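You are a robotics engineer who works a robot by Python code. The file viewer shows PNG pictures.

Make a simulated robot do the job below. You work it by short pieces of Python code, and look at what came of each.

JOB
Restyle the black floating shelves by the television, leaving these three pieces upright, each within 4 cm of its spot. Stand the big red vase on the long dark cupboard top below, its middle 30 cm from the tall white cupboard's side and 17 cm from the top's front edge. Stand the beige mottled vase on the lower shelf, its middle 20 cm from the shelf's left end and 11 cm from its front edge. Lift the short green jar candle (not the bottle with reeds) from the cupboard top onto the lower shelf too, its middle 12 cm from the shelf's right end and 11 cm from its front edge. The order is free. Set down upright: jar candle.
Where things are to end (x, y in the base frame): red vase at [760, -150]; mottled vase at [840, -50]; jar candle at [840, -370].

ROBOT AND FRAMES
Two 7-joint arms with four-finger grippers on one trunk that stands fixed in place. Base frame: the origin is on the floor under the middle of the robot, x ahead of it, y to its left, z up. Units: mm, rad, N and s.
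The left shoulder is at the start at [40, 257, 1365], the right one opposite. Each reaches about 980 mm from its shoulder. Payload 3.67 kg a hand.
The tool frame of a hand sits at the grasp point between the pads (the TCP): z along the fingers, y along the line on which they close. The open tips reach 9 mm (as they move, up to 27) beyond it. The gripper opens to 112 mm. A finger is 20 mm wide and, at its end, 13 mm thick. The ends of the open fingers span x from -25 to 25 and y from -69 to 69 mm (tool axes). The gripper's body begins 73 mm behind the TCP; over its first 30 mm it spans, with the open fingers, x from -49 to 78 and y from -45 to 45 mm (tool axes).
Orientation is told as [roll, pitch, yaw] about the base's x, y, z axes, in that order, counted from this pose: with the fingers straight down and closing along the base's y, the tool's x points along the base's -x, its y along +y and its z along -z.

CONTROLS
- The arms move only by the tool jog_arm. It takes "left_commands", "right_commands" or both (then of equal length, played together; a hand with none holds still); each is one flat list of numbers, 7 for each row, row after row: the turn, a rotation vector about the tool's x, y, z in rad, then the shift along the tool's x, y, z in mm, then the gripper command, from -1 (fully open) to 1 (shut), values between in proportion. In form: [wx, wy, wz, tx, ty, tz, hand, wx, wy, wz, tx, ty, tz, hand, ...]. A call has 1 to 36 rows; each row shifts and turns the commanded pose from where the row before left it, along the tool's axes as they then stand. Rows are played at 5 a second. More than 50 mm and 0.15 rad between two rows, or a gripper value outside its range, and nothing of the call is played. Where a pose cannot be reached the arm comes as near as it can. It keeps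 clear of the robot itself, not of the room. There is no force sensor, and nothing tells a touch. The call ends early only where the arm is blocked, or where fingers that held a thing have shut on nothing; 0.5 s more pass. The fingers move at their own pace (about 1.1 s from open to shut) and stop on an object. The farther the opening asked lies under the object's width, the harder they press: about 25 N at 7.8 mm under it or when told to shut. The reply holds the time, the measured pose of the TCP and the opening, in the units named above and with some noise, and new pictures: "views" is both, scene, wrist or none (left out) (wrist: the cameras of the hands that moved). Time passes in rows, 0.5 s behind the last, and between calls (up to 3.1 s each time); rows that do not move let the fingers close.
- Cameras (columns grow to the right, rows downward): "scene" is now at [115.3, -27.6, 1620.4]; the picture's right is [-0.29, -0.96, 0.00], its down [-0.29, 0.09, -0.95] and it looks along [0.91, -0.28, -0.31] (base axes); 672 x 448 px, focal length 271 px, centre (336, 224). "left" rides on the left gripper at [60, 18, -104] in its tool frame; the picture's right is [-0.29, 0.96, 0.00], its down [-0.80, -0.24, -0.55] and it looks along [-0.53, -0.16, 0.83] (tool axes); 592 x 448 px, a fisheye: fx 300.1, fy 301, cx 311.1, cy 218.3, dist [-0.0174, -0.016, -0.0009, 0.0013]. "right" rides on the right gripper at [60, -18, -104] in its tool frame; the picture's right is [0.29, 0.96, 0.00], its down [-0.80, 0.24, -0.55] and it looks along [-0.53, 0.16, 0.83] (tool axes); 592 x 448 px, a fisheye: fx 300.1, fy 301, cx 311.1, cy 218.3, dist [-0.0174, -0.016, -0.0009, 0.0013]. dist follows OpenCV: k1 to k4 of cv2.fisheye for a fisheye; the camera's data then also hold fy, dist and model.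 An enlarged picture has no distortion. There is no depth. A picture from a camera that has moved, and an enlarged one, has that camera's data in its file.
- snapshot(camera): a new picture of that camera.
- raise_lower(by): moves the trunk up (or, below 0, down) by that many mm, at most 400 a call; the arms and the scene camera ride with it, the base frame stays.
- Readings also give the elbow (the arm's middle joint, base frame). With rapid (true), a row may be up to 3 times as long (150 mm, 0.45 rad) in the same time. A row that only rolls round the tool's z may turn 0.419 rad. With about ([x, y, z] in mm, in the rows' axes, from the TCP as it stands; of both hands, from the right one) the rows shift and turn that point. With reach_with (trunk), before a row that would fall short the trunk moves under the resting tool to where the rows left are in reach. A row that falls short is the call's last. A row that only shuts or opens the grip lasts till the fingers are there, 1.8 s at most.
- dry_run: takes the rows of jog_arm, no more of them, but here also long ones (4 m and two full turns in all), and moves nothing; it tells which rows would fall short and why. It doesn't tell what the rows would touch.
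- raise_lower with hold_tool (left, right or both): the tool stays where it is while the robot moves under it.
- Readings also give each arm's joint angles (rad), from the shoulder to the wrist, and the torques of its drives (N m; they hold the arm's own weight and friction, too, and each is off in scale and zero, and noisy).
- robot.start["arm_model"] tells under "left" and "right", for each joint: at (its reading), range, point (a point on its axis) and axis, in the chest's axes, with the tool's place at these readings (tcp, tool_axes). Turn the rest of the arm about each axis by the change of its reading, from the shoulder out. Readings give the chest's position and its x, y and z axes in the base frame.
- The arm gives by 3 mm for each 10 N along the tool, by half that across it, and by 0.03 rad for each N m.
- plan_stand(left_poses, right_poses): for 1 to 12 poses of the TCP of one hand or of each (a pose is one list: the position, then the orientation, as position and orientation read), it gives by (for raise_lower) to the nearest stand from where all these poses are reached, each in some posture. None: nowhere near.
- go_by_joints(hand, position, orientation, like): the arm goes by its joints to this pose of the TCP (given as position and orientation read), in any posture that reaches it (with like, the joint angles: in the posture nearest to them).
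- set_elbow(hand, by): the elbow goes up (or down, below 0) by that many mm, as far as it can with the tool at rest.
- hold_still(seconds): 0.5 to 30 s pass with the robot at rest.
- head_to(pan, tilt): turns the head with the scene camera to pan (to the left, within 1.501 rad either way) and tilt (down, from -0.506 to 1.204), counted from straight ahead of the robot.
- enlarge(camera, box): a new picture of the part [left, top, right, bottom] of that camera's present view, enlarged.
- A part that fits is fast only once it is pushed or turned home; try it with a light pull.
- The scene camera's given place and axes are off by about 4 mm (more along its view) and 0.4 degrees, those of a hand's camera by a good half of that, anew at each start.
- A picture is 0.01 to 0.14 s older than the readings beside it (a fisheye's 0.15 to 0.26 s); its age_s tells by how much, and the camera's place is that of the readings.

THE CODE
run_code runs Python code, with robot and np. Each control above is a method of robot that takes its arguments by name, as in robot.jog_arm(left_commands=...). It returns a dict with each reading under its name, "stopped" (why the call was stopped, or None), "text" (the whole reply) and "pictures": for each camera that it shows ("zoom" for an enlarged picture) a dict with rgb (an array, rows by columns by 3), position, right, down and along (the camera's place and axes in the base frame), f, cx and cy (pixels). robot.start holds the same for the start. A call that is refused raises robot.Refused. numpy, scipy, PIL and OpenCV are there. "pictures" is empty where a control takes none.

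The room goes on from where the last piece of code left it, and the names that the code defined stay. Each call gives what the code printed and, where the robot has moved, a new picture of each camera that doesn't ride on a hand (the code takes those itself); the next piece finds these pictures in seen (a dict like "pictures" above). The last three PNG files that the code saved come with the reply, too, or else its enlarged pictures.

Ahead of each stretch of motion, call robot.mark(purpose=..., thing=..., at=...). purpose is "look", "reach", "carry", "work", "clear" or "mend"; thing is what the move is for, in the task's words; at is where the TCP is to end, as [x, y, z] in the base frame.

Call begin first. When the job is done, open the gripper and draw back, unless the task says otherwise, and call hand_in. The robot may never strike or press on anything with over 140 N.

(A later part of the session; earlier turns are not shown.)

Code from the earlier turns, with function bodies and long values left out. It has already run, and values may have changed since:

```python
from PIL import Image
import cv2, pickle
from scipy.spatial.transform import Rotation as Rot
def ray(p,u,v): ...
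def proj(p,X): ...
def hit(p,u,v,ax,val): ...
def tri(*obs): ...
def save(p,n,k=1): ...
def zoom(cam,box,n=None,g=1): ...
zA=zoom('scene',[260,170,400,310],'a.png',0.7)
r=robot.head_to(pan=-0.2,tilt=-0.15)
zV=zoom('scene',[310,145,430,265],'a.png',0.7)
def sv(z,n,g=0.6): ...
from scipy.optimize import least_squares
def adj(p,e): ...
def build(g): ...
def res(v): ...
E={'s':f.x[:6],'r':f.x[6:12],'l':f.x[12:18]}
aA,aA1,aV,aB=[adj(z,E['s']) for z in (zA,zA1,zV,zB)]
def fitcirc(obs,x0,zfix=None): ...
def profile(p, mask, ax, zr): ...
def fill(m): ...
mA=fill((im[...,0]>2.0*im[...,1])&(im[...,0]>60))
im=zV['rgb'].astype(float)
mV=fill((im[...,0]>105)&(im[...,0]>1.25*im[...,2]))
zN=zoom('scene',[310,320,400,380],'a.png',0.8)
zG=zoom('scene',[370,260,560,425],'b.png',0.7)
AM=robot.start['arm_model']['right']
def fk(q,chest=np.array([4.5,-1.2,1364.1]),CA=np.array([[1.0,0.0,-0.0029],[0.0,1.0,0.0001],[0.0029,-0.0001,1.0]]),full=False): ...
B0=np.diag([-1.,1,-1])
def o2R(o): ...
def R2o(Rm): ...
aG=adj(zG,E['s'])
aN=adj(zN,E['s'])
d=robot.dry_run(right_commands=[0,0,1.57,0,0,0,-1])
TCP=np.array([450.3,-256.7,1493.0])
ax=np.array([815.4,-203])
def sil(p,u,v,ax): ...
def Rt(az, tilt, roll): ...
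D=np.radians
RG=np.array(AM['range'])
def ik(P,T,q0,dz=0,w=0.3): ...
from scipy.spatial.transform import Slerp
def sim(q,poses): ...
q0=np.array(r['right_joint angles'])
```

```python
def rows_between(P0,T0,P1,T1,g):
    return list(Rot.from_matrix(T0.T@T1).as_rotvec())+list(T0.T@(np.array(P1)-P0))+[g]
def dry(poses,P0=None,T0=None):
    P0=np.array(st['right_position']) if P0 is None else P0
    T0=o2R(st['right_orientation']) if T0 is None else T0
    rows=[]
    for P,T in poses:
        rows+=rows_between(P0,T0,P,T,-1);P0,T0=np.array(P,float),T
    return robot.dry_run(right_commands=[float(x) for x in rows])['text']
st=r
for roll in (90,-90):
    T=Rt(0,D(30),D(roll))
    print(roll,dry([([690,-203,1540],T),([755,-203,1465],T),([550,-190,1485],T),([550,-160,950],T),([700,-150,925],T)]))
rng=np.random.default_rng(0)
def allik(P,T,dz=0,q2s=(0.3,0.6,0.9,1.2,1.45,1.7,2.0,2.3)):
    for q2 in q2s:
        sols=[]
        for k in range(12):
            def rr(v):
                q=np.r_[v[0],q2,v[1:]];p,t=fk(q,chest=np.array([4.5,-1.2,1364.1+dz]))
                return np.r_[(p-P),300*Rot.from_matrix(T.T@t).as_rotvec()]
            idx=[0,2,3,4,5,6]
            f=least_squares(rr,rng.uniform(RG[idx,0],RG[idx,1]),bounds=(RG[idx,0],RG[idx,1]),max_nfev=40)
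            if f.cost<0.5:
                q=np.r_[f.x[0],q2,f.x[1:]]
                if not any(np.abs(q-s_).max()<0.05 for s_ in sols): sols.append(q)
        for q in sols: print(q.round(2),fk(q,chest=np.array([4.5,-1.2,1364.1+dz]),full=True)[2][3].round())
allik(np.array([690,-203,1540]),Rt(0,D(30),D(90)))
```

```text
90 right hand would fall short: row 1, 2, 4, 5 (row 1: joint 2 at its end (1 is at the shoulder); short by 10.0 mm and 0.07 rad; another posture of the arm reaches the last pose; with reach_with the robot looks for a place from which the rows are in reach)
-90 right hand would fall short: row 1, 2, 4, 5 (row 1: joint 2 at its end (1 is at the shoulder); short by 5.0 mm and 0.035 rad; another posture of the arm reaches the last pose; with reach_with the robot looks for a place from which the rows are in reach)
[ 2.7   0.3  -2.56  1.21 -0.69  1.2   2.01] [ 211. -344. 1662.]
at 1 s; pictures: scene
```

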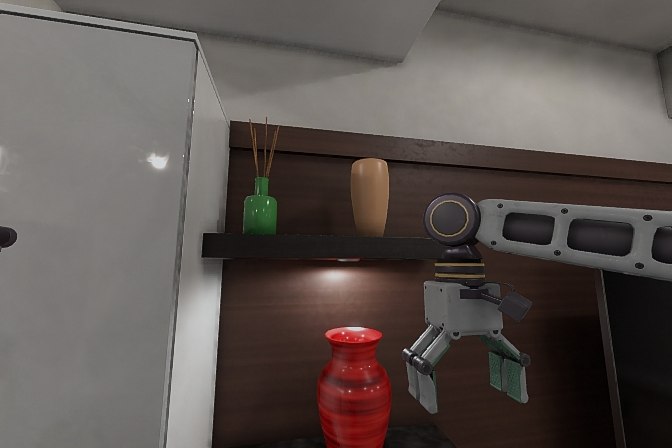

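```python
for roll in(90,-90):
    print('roll',roll)
    allik(np.array([690,-203,1540]),Rt(0,D(30),D(roll)),q2s=(0.2,0.35,0.5,0.6,0.65))
print('place');allik(np.array([700,-150,925]),Rt(0,D(30),D(90)),q2s=(0.2,0.5,0.7))
print('beige');allik(np.array([820,-253,1785]),Rt(0,D(90),0),q2s=(0.1,0.3,0.45))
print('candle');allik(np.array([785,-579,690]),Rt(D(-15),D(60),0),dz=-250,q2s=(0.5,0.7))
```

```text
roll 90
[ 2.66  0.35 -2.46  1.21  2.35 -1.23 -1.09] [ 219. -359. 1652.]
[ 1.87  0.5  -1.07  1.21  1.24 -1.86 -0.95] [ 343. -401. 1476.]
[ 2.46  0.5  -2.07  1.21 -1.15  1.4   2.17] [ 254. -401. 1606.]
[ 2.46  0.5  -2.07  1.21  1.99 -1.4  -0.97] [ 254. -401. 1606.]
roll -90
[ 2.66  0.35 -2.46  1.21  2.35 -1.23  2.05] [ 219. -359. 1652.]
[ 2.46  0.5  -2.07  1.21  1.99 -1.4   2.17] [ 254. -401. 1606.]
[ 1.87  0.5  -1.07  1.21  1.24 -1.86  2.19] [ 343. -401. 1475.]
[ 1.87  0.5  -1.07  1.21 -1.9   1.86 -0.95] [ 343. -401. 1475.]
place
[ 0.48  0.2  -0.49  1.42  0.16 -1.29 -1.11] [ 226. -312. 1070.]
[ 0.78  0.5  -1.04  1.42  0.52 -1.17 -0.74] [ 279. -402. 1148.]
[ 1.51  0.5  -2.1   1.42  0.99 -0.77 -0.25] [ 361. -402. 1329.]
beige
[ 1.81  0.3  -0.61  0.94  0.45 -1.02 -2.82] [ 366. -344. 1471.]
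[ 1.81  0.3  -0.61  0.94 -2.69  1.02  0.32] [ 366. -344. 1472.]
[ 2.    0.45 -1.1   0.94 -2.37  0.91  0.53] [ 334. -384. 1514.]
[ 2.    0.45 -1.1   0.94  0.77 -0.91 -2.62] [ 334. -384. 1514.]
[ 2.44  0.45 -2.04  0.94 -1.79  0.6   0.78] [ 265. -384. 1606.]
candle
[ 0.5   0.5  -0.07  0.96 -2.73  0.45  0.07] [ 217. -424.  859.]
[ 0.57  0.7  -0.48  0.96 -2.73  0.38  0.49] [ 214. -473.  896.]
[ 0.57  0.7  -0.48  0.96  0.41 -0.38 -2.65] [ 214. -473.  896.]
at 1 s; pictures: none, as the robot has not moved
```

```python
Tr=Rt(0,D(33),D(90))
for Pm,Tm in(([530,-245,1520],Rt(0,D(20),D(110))),([530,-245,1520],Tr),([600,-230,1530],Tr)):
  for seed in([2.4,0.7,-1.9,1.7,2.0,-1.5,-0.9],[1.8,0.9,-1.0,1.7,1.6,-1.8,-0.9]):
    q1,e=ik(np.array(Pm),Tm,np.array(seed));print(Pm,q1.round(2),round(e,1))
    print(np.array([fk(q0+(q1-q0)*s_)[0] for s_ in np.linspace(0,1,7)]).round().T)
q1,e=ik(np.array([530,-245,1520]),Tr,np.array([2.0,0.9,-1.3,1.7,1.7,-1.7,-0.9]))
sim(q1,[([714,-203,1526],Tr,0),([752,-203,1467],Tr,0),([540,-190,1485],Tr,0),([540,-160,960],Tr,0),([700,-150,925],Tr,0),([785,-579,690],Rt(D(-15),D(60),0),-250),([600,-420,1260],Rt(D(-5),D(60),0),-250),([840,-370,1230],Rt(D(-5),D(60),0),-250),([820,-253,1785],Rt(0,D(90),0),0),([640,-200,1800],Rt(0,D(90),0),0),([640,-100,1260],Rt(D(10),D(90),0),0),([840,-50,1235],Rt(D(10),D(90),0),0)])
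```

```text
[530, -245, 1520] [ 2.53  0.86 -1.88  1.68  1.98 -1.7  -0.44] 0.0
[[ 447.  421.  409.  449.  502.  527.  530.]
 [-257. -418. -499. -479. -386. -286. -245.]
 [1495. 1520. 1480. 1436. 1437. 1470. 1520.]]
[530, -245, 1520] [ 2.15  0.87 -1.4   1.68  1.77 -1.9  -0.37] 0.0
[[ 447.  422.  404.  432.  486.  523.  530.]
 [-257. -411. -500. -504. -435. -333. -245.]
 [1495. 1522. 1489. 1442. 1433. 1466. 1520.]]
[530, -245, 1520] [ 2.51  0.97 -1.8   1.86  1.79 -1.58 -0.7 ] 0.0
[[ 447.  423.  411.  445.  497.  525.  530.]
 [-257. -410. -492. -480. -397. -298. -245.]
 [1495. 1519. 1485. 1444. 1443. 1476. 1520.]]
[530, -245, 1520] [ 2.04  0.96 -1.25  1.86  1.58 -1.82 -0.68] 0.0
[[ 447.  425.  409.  432.  481.  521.  530.]
 [-257. -402. -489. -499. -440. -343. -245.]
 [1495. 1519. 1490. 1449. 1438. 1468. 1520.]]
[600, -230, 1530] [ 2.46  0.81 -1.84  1.63  1.78 -1.51 -0.78] 0.0
[[ 447.  432.  431.  483.  551.  589.  600.]
 [-257. -423. -512. -493. -395. -283. -230.]
 [1495. 1519. 1475. 1427. 1428. 1468. 1530.]]
[600, -230, 1530] [ 2.02  0.81 -1.28  1.63  1.49 -1.78 -0.77] 0.0
[[ 447.  434.  425.  464.  532.  585.  600.]
 [-257. -418. -516. -526. -456. -342. -230.]
 [1495. 1521. 1485. 1433. 1421. 1461. 1530.]]
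[714, -203, 1526] [ 2.21  0.56 -1.71  1.21  1.66 -1.5  -0.93] 0.0 elbow [ 295. -417. 1550.]
[752, -203, 1467] [ 2.09  0.55 -1.69  1.19  1.58 -1.42 -0.93] 0.0 elbow [ 317. -413. 1520.]
[540, -190, 1485] [ 2.33  0.89 -1.67  1.9   1.7  -1.58 -0.57] 0.0 elbow [ 221. -510. 1533.]
[540, -160, 960] [ 1.31  0.87 -1.85  2.04  0.56 -1.12 -0.06] 0.0 elbow [ 279. -506. 1291.]
[700, -150, 925] [ 1.14  0.6  -1.59  1.45  0.69 -0.97 -0.42] 0.0 elbow [ 320. -429. 1236.]
[785, -579, 690] [ 1.1   0.91 -1.64  0.96  0.07 -0.27 -1.46] 0.0 elbow [ 254. -515. 1003.]
[600, -420, 1260] [ 1.91  1.37 -1.28  1.97  1.22 -1.3  -2.46] 0.0 elbow [ 130. -596. 1156.]
[840, -370, 1230] [ 1.93  0.79 -1.57  1.2   1.17 -0.99 -2.54] 0.0 elbow [ 294. -485. 1209.]
[820, -253, 1785] [ 2.24  0.5  -1.61  0.94  1.07 -0.75 -2.46] 0.0 elbow [ 296. -397. 1564.]
[640, -200, 1800] [ 2.33  0.74 -1.44  1.56  0.95 -1.16 -2.22] 0.0 elbow [ 242. -470. 1562.]
[640, -100, 1260] [ 1.45  0.88 -1.72  2.16 -0.28 -1.13 -1.4 ] 0.0 elbow [ 286. -509. 1330.]
[840, -50, 1235] [ 1.33  0.47 -1.55  1.39 -0.32 -0.76 -1.4 ] 0.0 elbow [ 360. -387. 1289.]
at 1 s; pictures: none, as the robot has not moved
```

```python
zV2=zoom('scene',[335,150,405,200]); zV3=zoom('scene',[335,200,405,245])
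robot.mark(purpose='reach',thing='big red vase',at=[752,-203,1467])
st=robot.head_to(pan=-0.28,tilt=0.52)
try:
    st=robot.go_by_joints(hand='right',position=[530,-240,1525],orientation=[float(x) for x in R2o(Tr)],like=[2.3,0.95,-1.55,1.85,1.68,-1.7,-0.7])
    print(st['text'])
except robot.Refused as e: print('refused',e)
```

```text
refused it found no way there; nothing moved
at 3 s; pictures: scene, 030_zoom.png, 031_zoom.png
```

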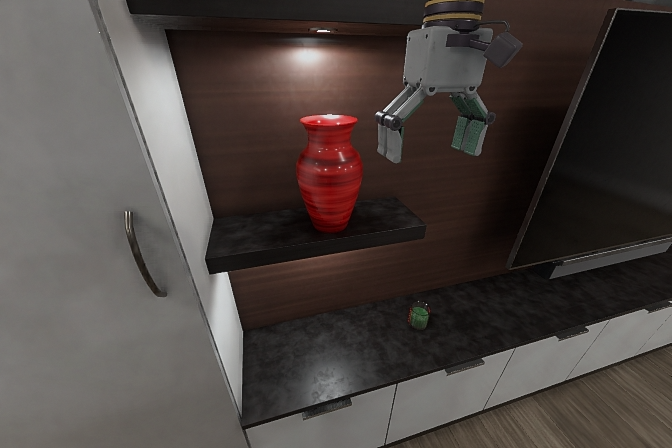

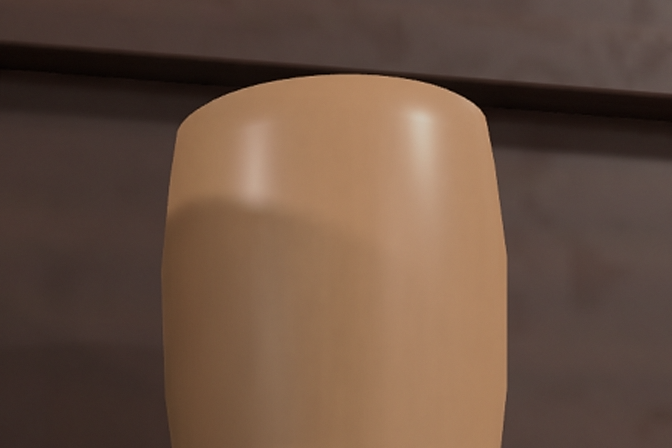

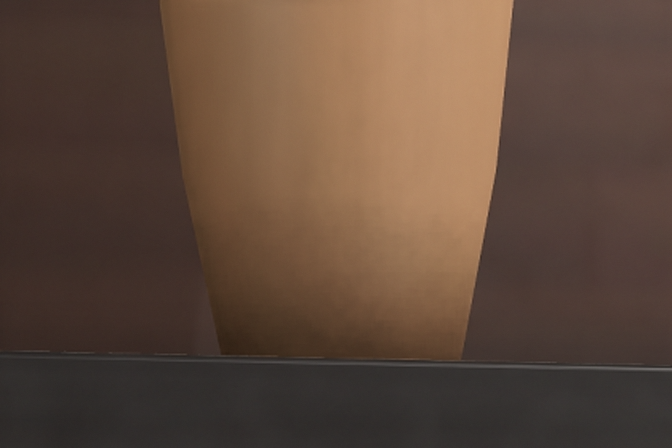

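```python
S2=seen['scene']
q0=np.array(st['right_joint angles'])
def dev(q1):
    Ps=np.array([fk(q0+(q1-q0)*s_)[0] for s_ in np.linspace(0,1,15)])
    a,b=Ps[0],Ps[-1];t=np.clip((Ps-a)@(b-a)/((b-a)@(b-a)),0,1)
    return np.linalg.norm(Ps-a-np.outer(t,b-a),axis=1).max(),min(a[2],b[2])-Ps[:,2].min(),np.linalg.norm(np.diff(Ps,axis=0),axis=1).sum()
def ik1(P,T,q1,seed):
    def rr(v):
        p,t=fk(np.r_[q1,v]);return np.r_[(p-P),300*Rot.from_matrix(T.T@t).as_rotvec()]
    f=least_squares(rr,seed,bounds=(RG[1:,0]+.05,RG[1:,1]-.05),max_nfev=20)
    return np.r_[q1,f.x],f.cost
out=[]
for P in([500,-300,1490],[500,-380,1490],[580,-300,1490],[580,-380,1490],[500,-460,1490],[540,-340,1440]):
  for tilt in(33,50):
    for q1 in(1.3,1.6,1.9,2.3):
        q,c=ik1(np.array(P),Rt(0,D(tilt),D(90)),q1,[0.95,-1.2,1.8,1.6,-1.7,-0.7])
        if c<1: print(P,tilt,q.round(2),np.round(dev(q)))
```

```text
[500, -300, 1490] 33 [ 1.9   1.14 -1.1   2.    1.58 -1.83 -0.73] [217.  53. 509.]
[500, -300, 1490] 33 [ 2.3   1.18 -1.56  2.    1.69 -1.69 -0.74] [223.  56. 523.]
[500, -300, 1490] 50 [ 1.3   1.06 -0.45  2.21  1.21 -1.86 -0.76] [196.  55. 459.]
[500, -300, 1490] 50 [ 1.6   1.23 -0.8   2.21  1.34 -1.68 -0.71] [196.  47. 456.]
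[500, -300, 1490] 50 [ 1.9   1.3  -1.13  2.21  1.41 -1.59 -0.69] [205.  47. 477.]
[500, -300, 1490] 50 [ 2.3   1.32 -1.55  2.21  1.47 -1.49 -0.68] [218.  53. 508.]
[500, -380, 1490] 33 [ 1.6   1.23 -0.76  1.95  1.51 -1.9  -0.93] [160.  40. 457.]
[500, -380, 1490] 33 [ 1.9   1.29 -1.11  1.95  1.59 -1.8  -0.93] [168.  43. 475.]
[500, -380, 1490] 33 [ 2.3   1.32 -1.56  1.95  1.67 -1.71 -0.93] [178.  51. 505.]
[500, -380, 1490] 50 [ 1.3   1.4  -0.5   2.16  1.4  -1.6  -0.91] [119.  25. 363.]
[500, -380, 1490] 50 [ 1.6   1.45 -0.83  2.16  1.45 -1.54 -0.9 ] [134.  28. 397.]
[500, -380, 1490] 50 [ 1.9   1.48 -1.14  2.16  1.47 -1.51 -0.89] [151.  34. 437.]
[500, -380, 1490] 50 [ 2.3   1.48 -1.55  2.16  1.49 -1.47 -0.89] [173.  44. 487.]
[580, -300, 1490] 33 [ 1.6   0.9  -0.8   1.78  1.3  -1.94 -0.87] [270.  76. 624.]
[580, -300, 1490] 33 [ 1.9   1.01 -1.19  1.78  1.48 -1.76 -0.83] [263.  72. 611.]
[580, -300, 1490] 33 [ 2.3   1.04 -1.68  1.78  1.65 -1.58 -0.83] [261.  76. 609.]
[580, -300, 1490] 50 [ 1.3   0.9  -0.5   2.01  1.02 -1.83 -0.89] [252.  76. 579.]
[580, -300, 1490] 50 [ 1.6   1.1  -0.89  2.01  1.21 -1.63 -0.79] [246.  65. 564.]
[580, -300, 1490] 50 [ 1.9   1.17 -1.24  2.01  1.31 -1.5  -0.75] [250.  65. 574.]
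[580, -300, 1490] 50 [ 2.3   1.18 -1.69  2.01  1.41 -1.37 -0.73] [256.  70. 591.]
[580, -380, 1490] 33 [ 1.6   1.06 -0.81  1.74  1.35 -1.88 -1.03] [224.  60. 575.]
[580, -380, 1490] 33 [ 1.9   1.14 -1.19  1.74  1.49 -1.74 -1.  ] [225.  63. 577.]
[580, -380, 1490] 33 [ 2.3   1.17 -1.68  1.74  1.64 -1.59 -1.  ] [229.  71. 590.]
[580, -380, 1490] 50 [ 1.3   1.15 -0.53  1.96  1.19 -1.65 -1.  ] [189.  47. 495.]
[580, -380, 1490] 50 [ 1.6   1.27 -0.9   1.96  1.31 -1.52 -0.95] [196.  47. 508.]
[580, -380, 1490] 50 [ 1.9   1.32 -1.24  1.96  1.37 -1.44 -0.93] [207.  52. 533.]
[580, -380, 1490] 50 [ 2.3   1.33 -1.68  1.96  1.44 -1.35 -0.92] [221.  62. 567.]
[500, -460, 1490] 33 [ 1.3   1.26 -0.41  1.86  1.43 -1.96 -1.14] [112.  24. 422.]
[500, -460, 1490] 33 [ 1.6   1.37 -0.78  1.86  1.54 -1.84 -1.12] [120.  27. 439.]
[500, -460, 1490] 33 [ 1.9   1.41 -1.12  1.86  1.59 -1.78 -1.12] [131.  34. 468.]
[500, -460, 1490] 33 [ 2.3   1.42 -1.56  1.86  1.64 -1.72 -1.13] [148.  47. 508.]
[500, -460, 1490] 50 [ 1.3   1.62 -0.58  2.06  1.54 -1.42 -1.1 ] [ 70.   8. 330.]
[500, -460, 1490] 50 [ 1.6   1.61 -0.87  2.06  1.53 -1.44 -1.1 ] [ 93.  14. 379.]
[500, -460, 1490] 50 [ 1.9   1.6  -1.16  2.06  1.52 -1.45 -1.1 ] [115.  23. 427.]
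[500, -460, 1490] 50 [ 2.3   1.6  -1.56  2.06  1.51 -1.46 -1.1 ] [140.  35. 489.]
[540, -340, 1440] 33 [ 1.3   1.04 -0.54  1.98  1.29 -1.95 -0.89] [203.  37. 511.]
[540, -340, 1440] 33 [ 1.6   1.19 -0.92  1.98  1.44 -1.77 -0.85] [203.  32. 508.]
[540, -340, 1440] 33 [ 1.9   1.24 -1.26  1.98  1.53 -1.67 -0.84] [210.  34. 523.]
[540, -340, 1440] 33 [ 2.3   1.25 -1.71  1.98  1.62 -1.56 -0.84] [219.  40. 543.]
[540, -340, 1440] 50 [ 1.3   1.31 -0.66  2.19  1.25 -1.53 -0.81] [171.  24. 438.]
[540, -340, 1440] 50 [ 1.6   1.38 -0.99  2.19  1.31 -1.46 -0.79] [185.  26. 467.]
[540, -340, 1440] 50 [ 1.9   1.4  -1.3   2.19  1.34 -1.4  -0.77] [199.  29. 500.]
[540, -340, 1440] 50 [ 2.3   1.4  -1.72  2.19  1.38 -1.35 -0.76] [217.  37. 539.]
at 3 s; pictures: none, as the robot has not moved
```

```python
Pm=np.array([520,-360,1490]);Tm=Rt(0,D(46),D(90))
q1,c=ik1(Pm,Tm,1.65,[1.3,-0.9,2.1,1.4,-1.6,-0.8]);print(q1,dev(q1))
robot.mark(purpose='reach',thing='big red vase',at=[752,-203,1467])
try:
    st=robot.go_by_joints(hand='right',position=Pm.tolist(),orientation=[float(x) for x in R2o(Tm)],like=q1.tolist())
    print(st['text'])
    print(dry([([700,-203,1535],Tr),([752,-203,1467],Tr),([540,-190,1490],Tr),([540,-160,960],Tr),([700,-150,925],Tr)]))
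except robot.Refused as e: print('refused',e)
```

```text
[ 1.65   1.321 -0.879  2.083  1.419 -1.637 -0.873] (np.float64(169.90432678081797), np.float64(39.7117939684133), np.float64(450.98418360273))
t: 6.8
left_position: [333.4, 255.3, 1635.5]
left_orientation: [0.001, 0.0, 0.003]
left_finger_gap: 112.0
left_joint angles: [0.091, 2.505, 0.693, 1.595, -0.456, 2.012, -2.519]
left_joint torques: [8.69, 5.89, 5.86, -9.31, 0.08, 0.12, -0.03]
left_elbow: [39.8, 447.7, 1660.9]
right_position: [518.9, -359.5, 1490.0]
right_orientation: [-0.8, 0.001, 1.57]
right_finger_gap: 111.8
right_joint angles: [0.23, 2.037, 0.346, 2.086, 1.796, -1.152, -0.895]
right_joint torques: [9.82, 12.43, 9.48, -6.64, -0.61, 0.54, -0.3]
right_elbow: [32.4, -566.0, 1536.1]
trunk travel left (down, up): [-485.0, 29.0]
chest position: [3.6, -0.6, 1363.9]
chest axes: [[1.0, 0.0, -0.0024], [0.0, 1.0, 0.0006], [0.0024, -0.0006, 1.0]]
head pan, tilt: [-0.278, 0.522]
right hand would fall short: row 2, 4, 5 (row 2: joint 2 at its end (1 is at the shoulder); short by 64.0 mm and 0.0 rad; another posture of the arm reaches the last pose; with reach_with the robot looks for a place from which the rows are in reach)
at 7 s; pictures: scene
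```

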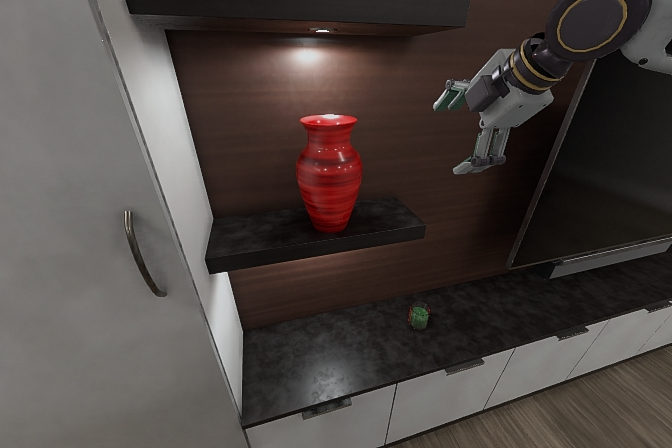

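```python
q0=np.array(st['right_joint angles'])
for P in([560,-330,1500],[600,-290,1510],[640,-250,1530],[690,-210,1540]):
  for tilt in(33,42):
    for q1 in(1.3,1.6,1.9,2.3,2.6):
        q,c=ik1(np.array(P),Rt(0,D(tilt),D(90)),q1,[0.95,-1.2,1.8,1.6,-1.7,-0.7])
        if c<1: print(P,tilt,q.round(2),np.round(dev(q)))
R1=robot.snapshot(camera='right')['pictures']['right'];save(R1,'a.png',1.5)
```

```text
[560, -330, 1500] 33 [ 1.6   0.97 -0.77  1.81  1.34 -1.96 -0.9 ] [118.  39. 301.]
[560, -330, 1500] 33 [ 1.9   1.08 -1.15  1.81  1.5  -1.79 -0.88] [115.  41. 299.]
[560, -330, 1500] 33 [ 2.3   1.12 -1.63  1.81  1.65 -1.63 -0.88] [113.  48. 303.]
[560, -330, 1500] 33 [ 2.6   1.08 -2.    1.81  1.77 -1.51 -0.9 ] [106.  53. 316.]
[560, -330, 1500] 42 [ 1.6   1.08 -0.81  1.93  1.32 -1.78 -0.88] [105.  32. 270.]
[560, -330, 1500] 42 [ 1.9   1.17 -1.17  1.93  1.44 -1.65 -0.85] [106.  34. 275.]
[560, -330, 1500] 42 [ 2.3   1.2  -1.63  1.93  1.55 -1.51 -0.84] [107.  40. 283.]
[560, -330, 1500] 42 [ 2.6   1.17 -1.97  1.93  1.63 -1.41 -0.84] [103.  45. 293.]
[600, -290, 1510] 33 [ 1.9   0.93 -1.16  1.68  1.44 -1.79 -0.86] [122.  47. 369.]
[600, -290, 1510] 33 [ 2.3   0.96 -1.68  1.68  1.66 -1.58 -0.86] [114.  53. 363.]
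[600, -290, 1510] 33 [ 2.6   0.91 -2.07  1.68  1.83 -1.42 -0.89] [104.  60. 380.]
[600, -290, 1510] 42 [ 1.6   0.9  -0.8   1.81  1.2  -1.83 -0.87] [117.  38. 350.]
[600, -290, 1510] 42 [ 1.9   1.01 -1.19  1.81  1.37 -1.65 -0.82] [112.  40. 343.]
[600, -290, 1510] 42 [ 2.3   1.04 -1.67  1.81  1.54 -1.47 -0.8 ] [107.  45. 341.]
[600, -290, 1510] 42 [ 2.6   0.99 -2.04  1.81  1.68 -1.32 -0.8 ] [ 99.  50. 353.]
[640, -250, 1530] 33 [ 1.9   0.75 -1.14  1.5   1.37 -1.81 -0.88] [138.  49. 458.]
[640, -250, 1530] 33 [ 2.3   0.79 -1.71  1.5   1.68 -1.55 -0.87] [122.  57. 440.]
[640, -250, 1530] 33 [ 2.6   0.71 -2.14  1.5   1.94 -1.35 -0.91] [106.  67. 463.]
[640, -250, 1530] 42 [ 1.6   0.68 -0.75  1.65  1.04 -1.89 -0.92] [138.  40. 449.]
[640, -250, 1530] 42 [ 1.9   0.83 -1.18  1.65  1.31 -1.67 -0.82] [125.  42. 427.]
[640, -250, 1530] 42 [ 2.3   0.87 -1.7   1.65  1.56 -1.44 -0.79] [113.  47. 413.]
[640, -250, 1530] 42 [ 2.6   0.8  -2.09  1.65  1.76 -1.25 -0.81] [101.  54. 430.]
[690, -210, 1540] 33 [ 1.9   0.56 -1.14  1.28  1.28 -1.79 -0.93] [166.  59. 569.]
[690, -210, 1540] 33 [ 2.3   0.6  -1.78  1.28  1.73 -1.49 -0.91] [139.  73. 538.]
[690, -210, 1540] 33 [ 2.6   0.47 -2.29  1.28  2.13 -1.25 -1.  ] [125.  93. 582.]
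[690, -210, 1540] 42 [ 1.6   0.47 -0.7   1.44  0.85 -1.89 -1.  ] [171.  47. 571.]
[690, -210, 1540] 42 [ 1.9   0.65 -1.19  1.44  1.24 -1.65 -0.86] [150.  51. 529.]
[690, -210, 1540] 42 [ 2.3   0.69 -1.76  1.44  1.59 -1.38 -0.82] [128.  60. 504.]
[690, -210, 1540] 42 [ 2.6   0.58 -2.21  1.44  1.91 -1.15 -0.86] [111.  71. 535.]
at 7 s; pictures: a.png
```

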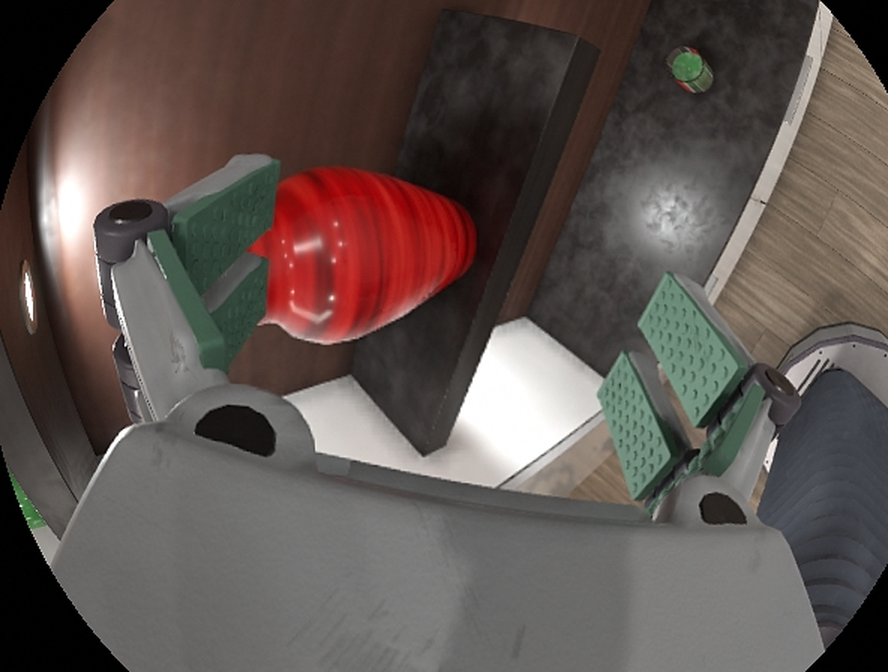

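```python
zR1c=zoom('right',[430,20,490,75]);zR1s=zoom('right',[220,190,410,320]);zR1e=zoom('right',[280,0,410,80])
for P in([560,-300,1560],[560,-300,1600],[600,-270,1570],[580,-300,1450],[600,-260,1460]):
  for tilt in(42,50):
    for q1 in(1.6,1.9,2.3,2.6,2.9):
        q,c=ik1(np.array(P),Rt(0,D(tilt),D(90)),q1,[0.95,-1.2,1.8,1.6,-1.7,-0.7])
        if c<1: print(P,tilt,q.round(2),np.round(dev(q)))
sv(zR1c,'a.png');sv(zR1s,'b.png');sv(zR1e,'c.png')
```

```text
[560, -300, 1560] 42 [ 1.9   0.99 -1.03  1.8   1.4  -1.81 -0.84] [110.  13. 326.]
[560, -300, 1560] 42 [ 2.3   1.05 -1.52  1.8   1.58 -1.62 -0.82] [106.  19. 326.]
[560, -300, 1560] 42 [ 2.6   1.03 -1.89  1.8   1.7  -1.48 -0.83] [100.  24. 335.]
[560, -300, 1560] 42 [ 2.9   0.94 -2.27  1.8   1.86 -1.32 -0.87] [ 88.  32. 373.]
[560, -300, 1560] 50 [ 1.6   0.93 -0.68  1.91  1.17 -1.86 -0.87] [103.   7. 307.]
[560, -300, 1560] 50 [ 1.9   1.07 -1.06  1.91  1.34 -1.68 -0.81] [102.   8. 304.]
[560, -300, 1560] 50 [ 2.3   1.12 -1.53  1.91  1.48 -1.51 -0.78] [101.  13. 309.]
[560, -300, 1560] 50 [ 2.6   1.1  -1.88  1.91  1.58 -1.39 -0.78] [ 97.  18. 317.]
[560, -300, 1560] 50 [ 2.9   1.03 -2.24  1.91  1.71 -1.25 -0.79] [ 88.  24. 346.]
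[560, -300, 1600] 42 [ 1.9   0.89 -0.93  1.69  1.35 -1.91 -0.89] [122.   0. 362.]
[560, -300, 1600] 42 [ 2.3   0.99 -1.45  1.69  1.58 -1.68 -0.86] [114.   6. 357.]
[560, -300, 1600] 42 [ 2.6   0.97 -1.83  1.69  1.73 -1.54 -0.88] [106.  14. 364.]
[560, -300, 1600] 42 [ 2.9   0.89 -2.23  1.69  1.92 -1.36 -0.92] [ 92.  23. 401.]
[560, -300, 1600] 50 [ 1.9   0.98 -0.96  1.81  1.31 -1.77 -0.86] [112.   0. 336.]
[560, -300, 1600] 50 [ 2.3   1.06 -1.46  1.81  1.5  -1.58 -0.82] [108.   0. 336.]
[560, -300, 1600] 50 [ 2.6   1.05 -1.82  1.81  1.62 -1.44 -0.82] [102.   7. 343.]
[560, -300, 1600] 50 [ 2.9   0.97 -2.19  1.81  1.77 -1.29 -0.84] [ 91.  14. 372.]
[600, -270, 1570] 42 [ 1.9   0.85 -1.05  1.67  1.32 -1.8  -0.85] [122.  18. 397.]
[600, -270, 1570] 42 [ 2.3   0.92 -1.57  1.67  1.57 -1.57 -0.82] [111.  24. 386.]
[600, -270, 1570] 42 [ 2.6   0.89 -1.95  1.67  1.74 -1.4  -0.84] [102.  31. 394.]
[600, -270, 1570] 42 [ 2.9   0.75 -2.37  1.67  1.99 -1.19 -0.9 ] [ 98.  41. 455.]
[600, -270, 1570] 50 [ 1.6   0.76 -0.67  1.79  1.04 -1.89 -0.9 ] [119.  12. 386.]
[600, -270, 1570] 50 [ 1.9   0.93 -1.08  1.79  1.27 -1.67 -0.81] [112.  13. 372.]
[600, -270, 1570] 50 [ 2.3   0.99 -1.57  1.79  1.47 -1.47 -0.77] [105.  18. 367.]
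[600, -270, 1570] 50 [ 2.6   0.96 -1.94  1.79  1.61 -1.32 -0.76] [ 98.  24. 373.]
[600, -270, 1570] 50 [ 2.9   0.84 -2.33  1.79  1.8  -1.12 -0.79] [ 83.  31. 422.]
[580, -300, 1450] 42 [ 1.6   1.1  -0.95  1.99  1.28 -1.67 -0.79] [104.  23. 296.]
[580, -300, 1450] 42 [ 1.9   1.16 -1.3   1.99  1.38 -1.54 -0.76] [105.  24. 299.]
[580, -300, 1450] 42 [ 2.3   1.16 -1.75  1.99  1.49 -1.4  -0.74] [104.  27. 302.]
[580, -300, 1450] 42 [ 2.6   1.12 -2.1   1.99  1.59 -1.28 -0.74] [ 98.  28. 312.]
[580, -300, 1450] 42 [ 2.9   0.99 -2.46  1.99  1.73 -1.11 -0.76] [ 86.  30. 369.]
[580, -300, 1450] 50 [ 1.6   1.18 -0.99  2.09  1.21 -1.52 -0.75] [ 97.  20. 279.]
[580, -300, 1450] 50 [ 1.9   1.23 -1.33  2.09  1.28 -1.43 -0.71] [100.  21. 287.]
[580, -300, 1450] 50 [ 2.3   1.23 -1.77  2.09  1.36 -1.31 -0.68] [102.  23. 294.]
[580, -300, 1450] 50 [ 2.6   1.19 -2.1   2.09  1.43 -1.21 -0.66] [ 98.  25. 301.]
[580, -300, 1450] 50 [ 2.9   1.08 -2.45  2.09  1.53 -1.06 -0.65] [ 89.  26. 342.]
[600, -260, 1460] 42 [ 1.6   0.95 -0.94  1.92  1.21 -1.72 -0.76] [109.  36. 351.]
[600, -260, 1460] 42 [ 1.9   1.03 -1.3   1.92  1.35 -1.57 -0.71] [105.  35. 346.]
[600, -260, 1460] 42 [ 2.3   1.04 -1.76  1.92  1.5  -1.39 -0.68] [100.  35. 341.]
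[600, -260, 1460] 42 [ 2.6   0.97 -2.12  1.92  1.63 -1.23 -0.68] [ 92.  36. 355.]
[600, -260, 1460] 42 [ 2.9   0.8  -2.51  1.92  1.84 -1.01 -0.73] [ 89.  39. 441.]
[600, -260, 1460] 50 [ 1.6   1.03 -0.98  2.02  1.14 -1.59 -0.71] [102.  32. 333.]
[600, -260, 1460] 50 [ 1.9   1.09 -1.33  2.02  1.25 -1.46 -0.66] [100.  32. 334.]
[600, -260, 1460] 50 [ 2.3   1.1  -1.78  2.02  1.36 -1.3  -0.61] [ 98.  32. 332.]
[600, -260, 1460] 50 [ 2.6   1.04 -2.12  2.02  1.46 -1.17 -0.59] [ 91.  33. 342.]
[600, -260, 1460] 50 [ 2.9   0.88 -2.48  2.02  1.61 -0.96 -0.58] [ 77.  32. 411.]
at 7 s; pictures: a.png, b.png, c.png
```

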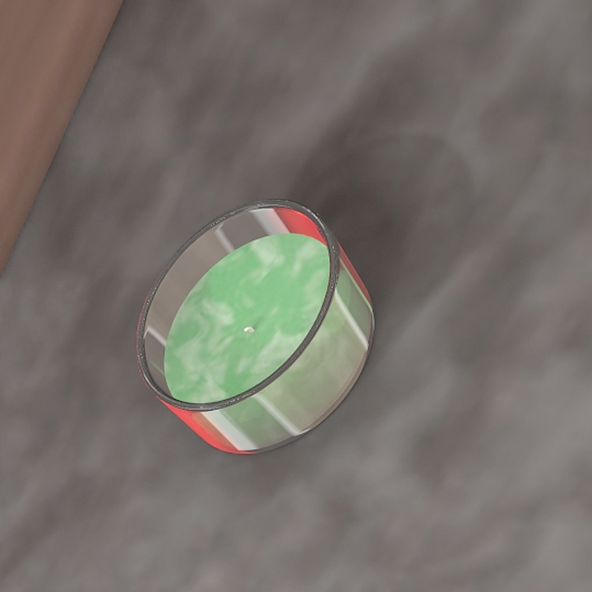

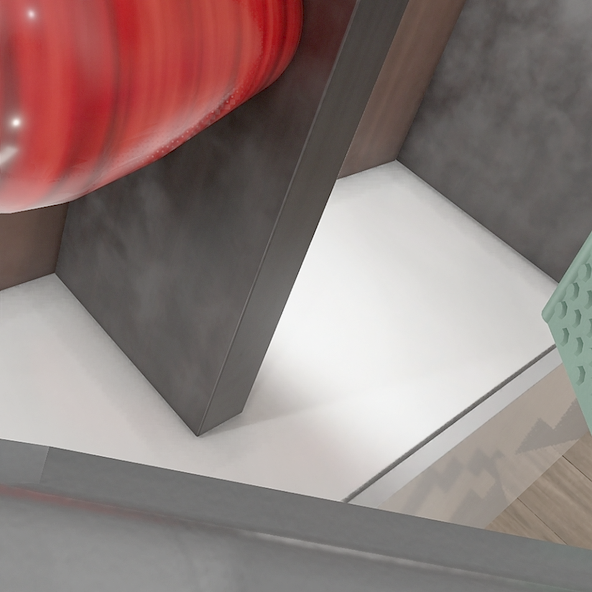

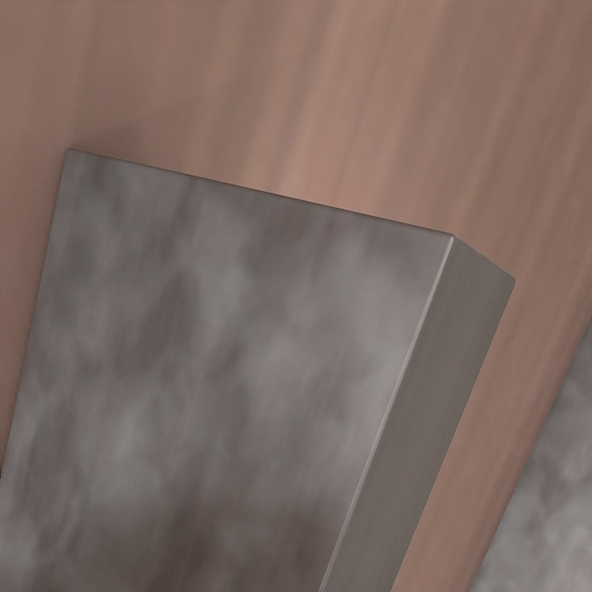

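```python
Pm=np.array([605,-260,1565]);Tm=Rt(0,D(42),D(90))
q1,c=ik1(Pm,Tm,2.3,[0.92,-1.57,1.67,1.57,-1.57,-0.82]);print(q1,dev(q1))
print(np.array([fk(q0+(q1-q0)*s_)[0] for s_ in np.linspace(0,1,9)]).round().T)
robot.mark(purpose='reach',thing='big red vase',at=[752,-203,1467])
try:
    st=robot.go_by_joints(hand='right',position=Pm.tolist(),orientation=[float(x) for x in R2o(Tm)],like=q1.tolist())
    print(st['text'])
    print(dry([([700,-203,1535],Tr),([752,-203,1467],Tr),([540,-190,1490],Tr),([540,-160,960],Tr),([700,-150,925],Tr)]))
except robot.Refused as e: print('refused',e)
```

```text
[ 2.3    0.903 -1.583  1.668  1.567 -1.556 -0.805] (np.float64(109.73571718399761), np.float64(27.542012842005988), np.float64(392.98603573697335))
[[ 516.  510.  514.  532.  558.  582.  600.  607.  605.]
 [-361. -430. -465. -466. -436. -388. -334. -288. -260.]
 [1493. 1497. 1484. 1470. 1465. 1474. 1495. 1525. 1565.]]
refused it found no way there; nothing moved
at 7 s; pictures: scene
```

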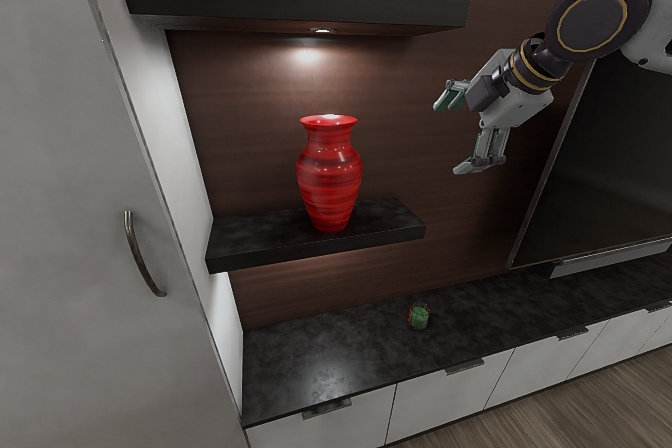

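```python
Pc,Tc=fk(q0)
def ik3(P,T,q3,seed):
    idx=[0,1,3,4,5,6]
    def mk(v): return np.r_[v[:2],q3,v[2:]]
    def rr(v):
        p,t=fk(mk(v));return np.r_[(p-P),300*Rot.from_matrix(T.T@t).as_rotvec()]
    f=least_squares(rr,np.array(seed)[idx],max_nfev=20);return mk(f.x),f.cost
for sgn in(1,-1):
    q=q0.copy()
    for k in range(8):
        q,c=ik3(Pc,Tc,q[2]+sgn*0.25,q);print(q.round(2),round(c,2),fk(q,full=True)[2][3].round())
tail=[([700,-203,1535],Tr),([752,-203,1467],Tr),([540,-190,1490],Tr),([540,-160,960],Tr),([700,-150,925],Tr)]
for P,t in(([540,-400,1440],60),([540,-450,1450],70),([520,-450,1400],60),([540,-380,1400],75),([500,-400,1330],50)):
    print(P,t,dry([(P,Rt(0,D(t),D(90)))]+tail))
```

```text
[ 0.04  1.89  0.6   2.09  1.68 -1.29 -0.87] 0.0 [  62. -585. 1495.]
[-0.18  1.82  0.85  2.09  1.62 -1.38 -0.86] 0.0 [  81. -592. 1471.]
[-0.4   1.79  1.1   2.09  1.58 -1.43 -0.86] 0.0 [  95. -595. 1454.]
[-0.63  1.77  1.35  2.09  1.55 -1.48 -0.86] 0.0 [ 106. -596. 1442.]
[-0.87  1.76  1.6   2.09  1.52 -1.52 -0.86] 0.0 [ 116. -596. 1430.]
[-1.1   1.77  1.85  2.09  1.49 -1.56 -0.87] 0.0 [ 126. -596. 1418.]
[-1.33  1.79  2.1   2.09  1.46 -1.61 -0.87] 0.0 [ 138. -594. 1406.]
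[-1.56  1.83  2.35  2.09  1.41 -1.67 -0.88] 0.0 [ 154. -591. 1389.]
[ 0.35  2.35  0.1   2.09  2.07 -0.88 -1.01] 0.0 [ -15. -505. 1611.]
[ 0.33  2.9  -0.15  2.09  2.87 -0.57 -1.59] 0.0 [ -40. -347. 1697.]
[ 0.19  3.4  -0.4   2.09  3.87 -0.68 -2.39] 0.0 [   5. -179. 1707.]
[-0.01  3.72 -0.65  2.09  4.29 -0.94 -2.65] 0.0 [  69.  -83. 1671.]
[-0.23  3.89 -0.9   2.09  4.49 -1.15 -2.73] 0.0 [ 122.  -36. 1628.]
[-0.46  3.99 -1.15  2.09  4.62 -1.32 -2.76] 0.0 [ 164.  -14. 1588.]
[-0.69  4.03 -1.4   2.09  4.72 -1.46 -2.76] 0.0 [ 200.   -4. 1551.]
[-0.92  4.04 -1.65  2.09  4.81 -1.59 -2.76] 0.0 [ 233.   -3. 1515.]
[540, -400, 1440] 60 every row is in reach
[540, -450, 1450] 70 every row is in reach
[520, -450, 1400] 60 every row is in reach
[540, -380, 1400] 75 every row is in reach
[500, -400, 1330] 50 every row is in reach
at 7 s; pictures: scene
```

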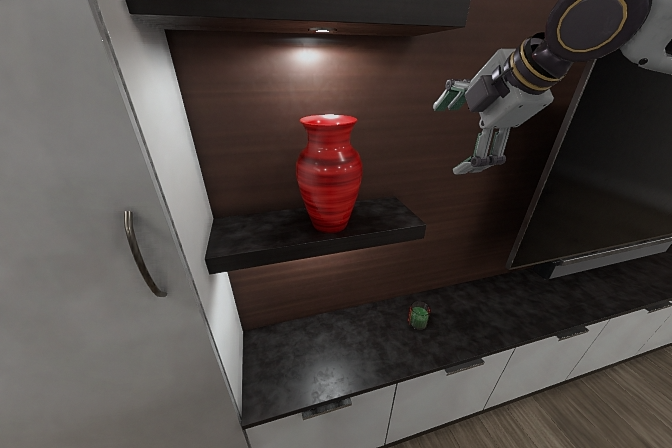

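```python
from scipy.ndimage import gaussian_filter1d
def cur(): return np.array(st['right_position'],float),o2R(st['right_orientation'])
def gcmd(w): return float(np.clip(1-2*w/112.,-1,1))
def path(wps,g0,step=40,astep=0.12,blend=25,ease=(2,3),start=None):
    """wps: (P,T,g). Polyline with rounded corners, eased at both ends."""
    P0,T0=cur() if start is None else start
    Ps=[P0]+[np.array(w[0],float) for w in wps];Ts=[T0]+[w[1] for w in wps];G=[g0]+[w[2] for w in wps]
    L=[0]
    for i in range(len(wps)):
        a=Rot.from_matrix(Ts[i].T@Ts[i+1]).magnitude()
        L.append(L[-1]+max(np.linalg.norm(Ps[i+1]-Ps[i]),a*step/astep,1e-3))
    N=int(L[-1])+2;u=np.linspace(0,L[-1],N)
    X=np.stack([np.interp(u,L,np.array(Ps)[:,k]) for k in range(3)],1)
    Q=Slerp(L,Rot.from_matrix(Ts))(u).as_quat()
    for i in range(1,N):
        if Q[i]@Q[i-1]<0:Q[i]*=-1
    Y=np.hstack([X,Q])
    if blend and len(wps)>1:
        m=min(N-1,int(4*blend));Z=np.vstack([2*Y[0]-Y[m:0:-1],Y,2*Y[-1]-Y[-2:-m-2:-1]])
        Y=gaussian_filter1d(Z,blend,axis=0,mode='nearest')[m:m+N]
    e0=[(i+1)/(ease[0]+1) for i in range(ease[0])];e1=[(i+1)/(ease[1]+1) for i in range(ease[1])][::-1]
    n=max(0,int(np.ceil(L[-1]/step-sum(e0)-sum(e1))))
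    w=np.array(e0+[1]*n+e1);s_=np.cumsum(w)/w.sum()*L[-1]
    poses=[];rows=[];Pp,Tp=P0,T0
    for x in s_:
        y=np.array([np.interp(x,u,Y[:,k]) for k in range(7)]);T=Rot.from_quat(y[3:]).as_matrix();g=float(np.interp(x,L,G))
        rows+=rows_between(Pp,Tp,y[:3],T,g);Pp,Tp=y[:3],T;poses.append((Pp,Tp))
    return [float(x) for x in rows],poses
def dry2(rows,poses,tail):
    P0,T0=poses[-1];rows=list(rows)
    for P,T in tail:
        rows+=rows_between(P0,T0,P,T,-1);P0,T0=np.array(P,float),T
    return robot.dry_run(right_commands=[float(x) for x in rows])['text']
for P,t in(([540,-400,1440],60),([545,-370,1440],60),([550,-350,1440],62),([550,-350,1460],62),([560,-330,1440],60),([560,-330,1460],70),([550,-350,1430],55)):
    rows,poses=path([(P,Rt(0,D(t),D(90)),gcmd(95)),([665,-215,1535],Rt(0,D(37),D(90)),gcmd(55)),([712,-203,1529],Tr,gcmd(52))],-1,blend=15)
    print(P,t,len(poses),dry2(rows,poses,tail[1:]))
```

```text
[540, -400, 1440] 60 12 right hand would fall short: row 12, 13, 15, 16 (row 12: joint 2 at its end (1 is at the shoulder); short by 5.0 mm and 0.0 rad; another posture of the arm reaches the last pose; with reach_with the robot looks for a place from which the rows are in reach)
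[545, -370, 1440] 60 12 right hand would fall short: row 12, 13, 15, 16 (row 12: joint 2 at its end (1 is at the shoulder); short by 5.0 mm and 0.0 rad; another posture of the arm reaches the last pose; with reach_with the robot looks for a place from which the rows are in reach)
[550, -350, 1440] 62 12 right hand would fall short: row 12, 13, 15, 16 (row 12: joint 2 at its end (1 is at the shoulder); short by 5.0 mm and 0.0 rad; another posture of the arm reaches the last pose; with reach_with the robot looks for a place from which the rows are in reach)
[550, -350, 1460] 62 11 right hand would fall short: row 11, 12, 14, 15 (row 11: joint 2 at its end (1 is at the shoulder); short by 5.0 mm and 0.0 rad; another posture of the arm reaches the last pose; with reach_with the robot looks for a place from which the rows are in reach)
[560, -330, 1440] 60 11 right hand would fall short: row 11, 12, 14, 15 (row 11: joint 2 at its end (1 is at the shoulder); short by 5.0 mm and 0.0 rad; another posture of the arm reaches the last pose; with reach_with the robot looks for a place from which the rows are in reach)
[560, -330, 1460] 70 13 right hand would fall short: row 13, 14, 16, 17 (row 13: joint 2 at its end (1 is at the shoulder); short by 5.0 mm and 0.0 rad; another posture of the arm reaches the last pose; with reach_with the robot looks for a place from which the rows are in reach)
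[550, -350, 1430] 55 11 right hand would fall short: row 11, 12, 14, 15 (row 11: joint 2 at its end (1 is at the shoulder); short by 5.0 mm and 0.0 rad; another posture of the arm reaches the last pose; with reach_with the robot looks for a place from which the rows are in reach)
at 7 s; pictures: scene
```

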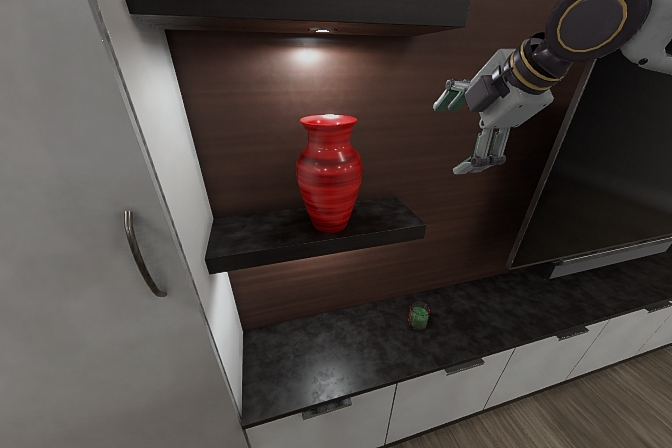

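```python
for P,t in(([540,-400,1420],62),([540,-380,1410],62),([540,-380,1400],70),([530,-360,1400],60),([540,-340,1400],65),([540,-360,1430],72),([520,-380,1400],55),([520,-360,1370],50),([550,-330,1370],65),([520,-420,1400],60)):
    rows,poses=path([(P,Rt(0,D(t),D(90)),gcmd(95)),([665,-215,1535],Rt(0,D(37),D(90)),gcmd(55)),([712,-203,1529],Tr,gcmd(52))],-1,blend=15)
    print(P,t,(np.array(P)-221*Rt(0,D(t),D(90))[:,2]).round(),len(poses),dry2(rows,poses,tail[1:])[:90])
```

```text
[540, -400, 1420] 62 [ 345. -400. 1524.] 13 right hand would fall short: row 13, 14, 16, 17 (row 13: joint 2 at its end (1 is at the s
[540, -380, 1410] 62 [ 345. -380. 1514.] 13 right hand would fall short: row 13, 14, 16, 17 (row 13: joint 2 at its end (1 is at the s
[540, -380, 1400] 70 [ 332. -380. 1476.] 14 right hand would fall short: row 14, 15, 17, 18 (row 14: joint 2 at its end (1 is at the s
[530, -360, 1400] 60 [ 339. -360. 1510.] 12 right hand would fall short: row 12, 13, 15, 16 (row 12: joint 2 at its end (1 is at the s
[540, -340, 1400] 65 [ 340. -340. 1493.] 13 right hand would fall short: row 13, 14, 16, 17 (row 13: joint 2 at its end (1 is at the s
[540, -360, 1430] 72 [ 330. -360. 1498.] 13 right hand would fall short: row 13, 14, 16, 17 (row 13: joint 2 at its end (1 is at the s
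[520, -380, 1400] 55 [ 339. -380. 1527.] 13 right hand would fall short: row 13, 14, 16, 17 (row 13: joint 2 at its end (1 is at the s
[520, -360, 1370] 50 [ 351. -360. 1512.] 14 right hand would fall short: row 14, 15, 17, 18 (row 14: joint 2 at its end (1 is at the s
[550, -330, 1370] 65 [ 350. -330. 1463.] 13 right hand would fall short: row 13, 14, 16, 17 (row 13: joint 2 at its end (1 is at the s
[520, -420, 1400] 60 [ 329. -420. 1510.] 14 right hand would fall short: row 14, 15, 17, 18 (row 14: joint 2 at its end (1 is at the s
at 7 s; pictures: scene
```

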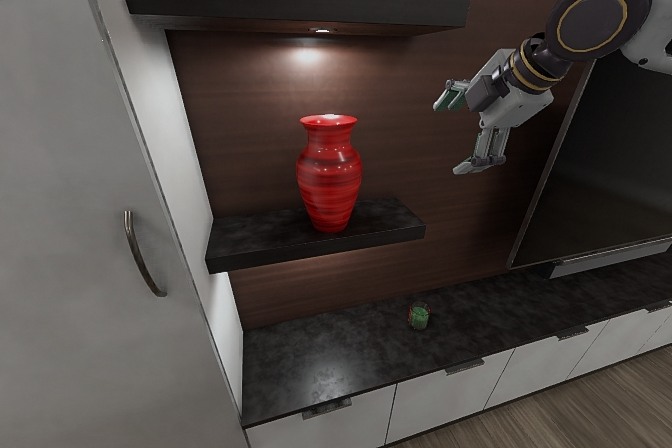

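```python
def sh(t): return 'OK' if t.startswith('every') else t[28:75]
for P,t in(([540,-400,1440],60),([520,-450,1400],60),([540,-380,1400],75),([500,-400,1330],50)):
    T=Rt(0,D(t),D(90))
    a=dry([(P,T)]+tail)
    b=dry([(P,T),([665,-215,1535],Rt(0,D(37),D(90))),([712,-203,1529],Tr)]+tail[1:])
    rows,poses=path([(P,T,-1),([700,-203,1535],Tr,-1)],-1,blend=0);c=dry2(rows,poses,tail[1:])
    rows,poses=path([(P,T,-1)],-1,blend=0);d=dry2(rows,poses,tail)
    rows,poses=path([(P,T,-1),([620,-290,P[2]+10],Rt(0,D(t-15),D(90)),-1),([690,-203,1540],Tr,-1)],-1,blend=15);e=dry2(rows,poses,tail[1:])
    print(P,t,*[sh(x) for x in(a,b,c,d,e)],sep=' | ')
```

```text
[540, -400, 1440] | 60 | OK | OK |  row 13, 15, 16 (row 13: joint 2 at its end (1  |  row 7, 9, 10 (row 7: joint 2 at its end (1 is  |  row 13, 15, 16 (row 13: joint 2 at its end (1 
[520, -450, 1400] | 60 | OK | OK | OK | OK | OK
[540, -380, 1400] | 75 | OK | OK | OK | OK | OK
[500, -400, 1330] | 50 | OK |  row 3, 4, 6, 7 (row 3: joint 2 at its end (1 i |  row 17, 19, 20 (row 17: joint 2 at its end (1  | OK |  row 18, 20, 21 (row 18: joint 2 at its end (1
at 7 s; pictures: scene
```

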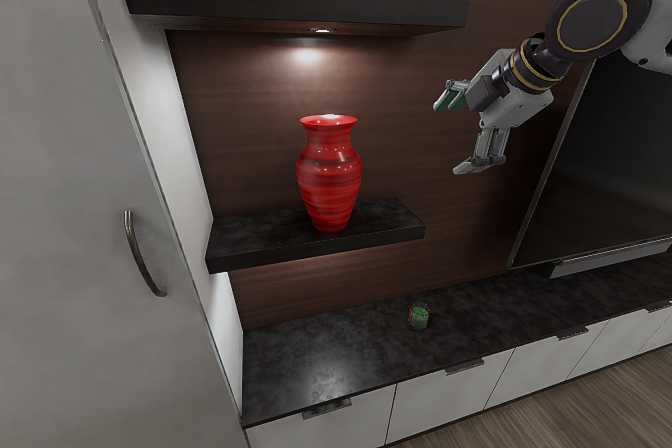

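```python
W=[([540,-380,1400],Rt(0,D(75),D(90)),gcmd(95)),([620,-290,1420],Rt(0,D(60),D(90)),gcmd(70)),([655,-225,1510],Rt(0,D(42),D(90)),gcmd(54))]
rows,poses=path(W,-1,blend=15)
t=dry2(rows,poses,[([712,-203,1529],Tr)]+tail[1:]);print(len(poses),t)
if t.startswith('every'):
    robot.mark(purpose='reach',thing='big red vase',at=[752,-203,1467])
    st=robot.jog_arm(right_commands=rows,views='wrist');print(st['text'])
    R2=st['pictures']['right'];save(R2,'a.png',1.5)
    print(dry([([712,-203,1529],Tr)]+tail[1:]))
```

```text
13 every row is in reach
t: 11.8
left_position: [333.6, 256.2, 1635.4]
left_orientation: [0.001, 0.0, 0.003]
left_finger_gap: 112.0
left_joint angles: [0.099, 2.505, 0.688, 1.602, -0.454, 2.009, -2.519]
left_joint torques: [8.35, 5.83, 5.78, -9.27, 0.05, 0.05, -0.05]
left_elbow: [36.3, 449.6, 1662.6]
right_position: [657.1, -224.5, 1511.1]
right_orientation: [-0.736, -0.002, 1.572]
right_finger_gap: 55.0
right_joint angles: [1.559, 0.628, -0.749, 1.651, 0.983, -1.881, -0.894]
right_joint torques: [25.67, 0.13, 9.01, 1.39, -0.65, 0.62, -0.32]
right_elbow: [336.1, -442.9, 1387.9]
right joints allow a turn about the tool's z of: [4.014, -2.094]
trunk travel left (down, up): [-485.0, 29.0]
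chest position: [3.9, -0.1, 1365.0]
chest axes: [[1.0, 0.0, -0.0036], [0.0, 1.0, -0.0001], [0.0036, 0.0001, 1.0]]
head pan, tilt: [-0.278, 0.522]
every row is in reach
at 12 s; pictures: scene, a.png
```

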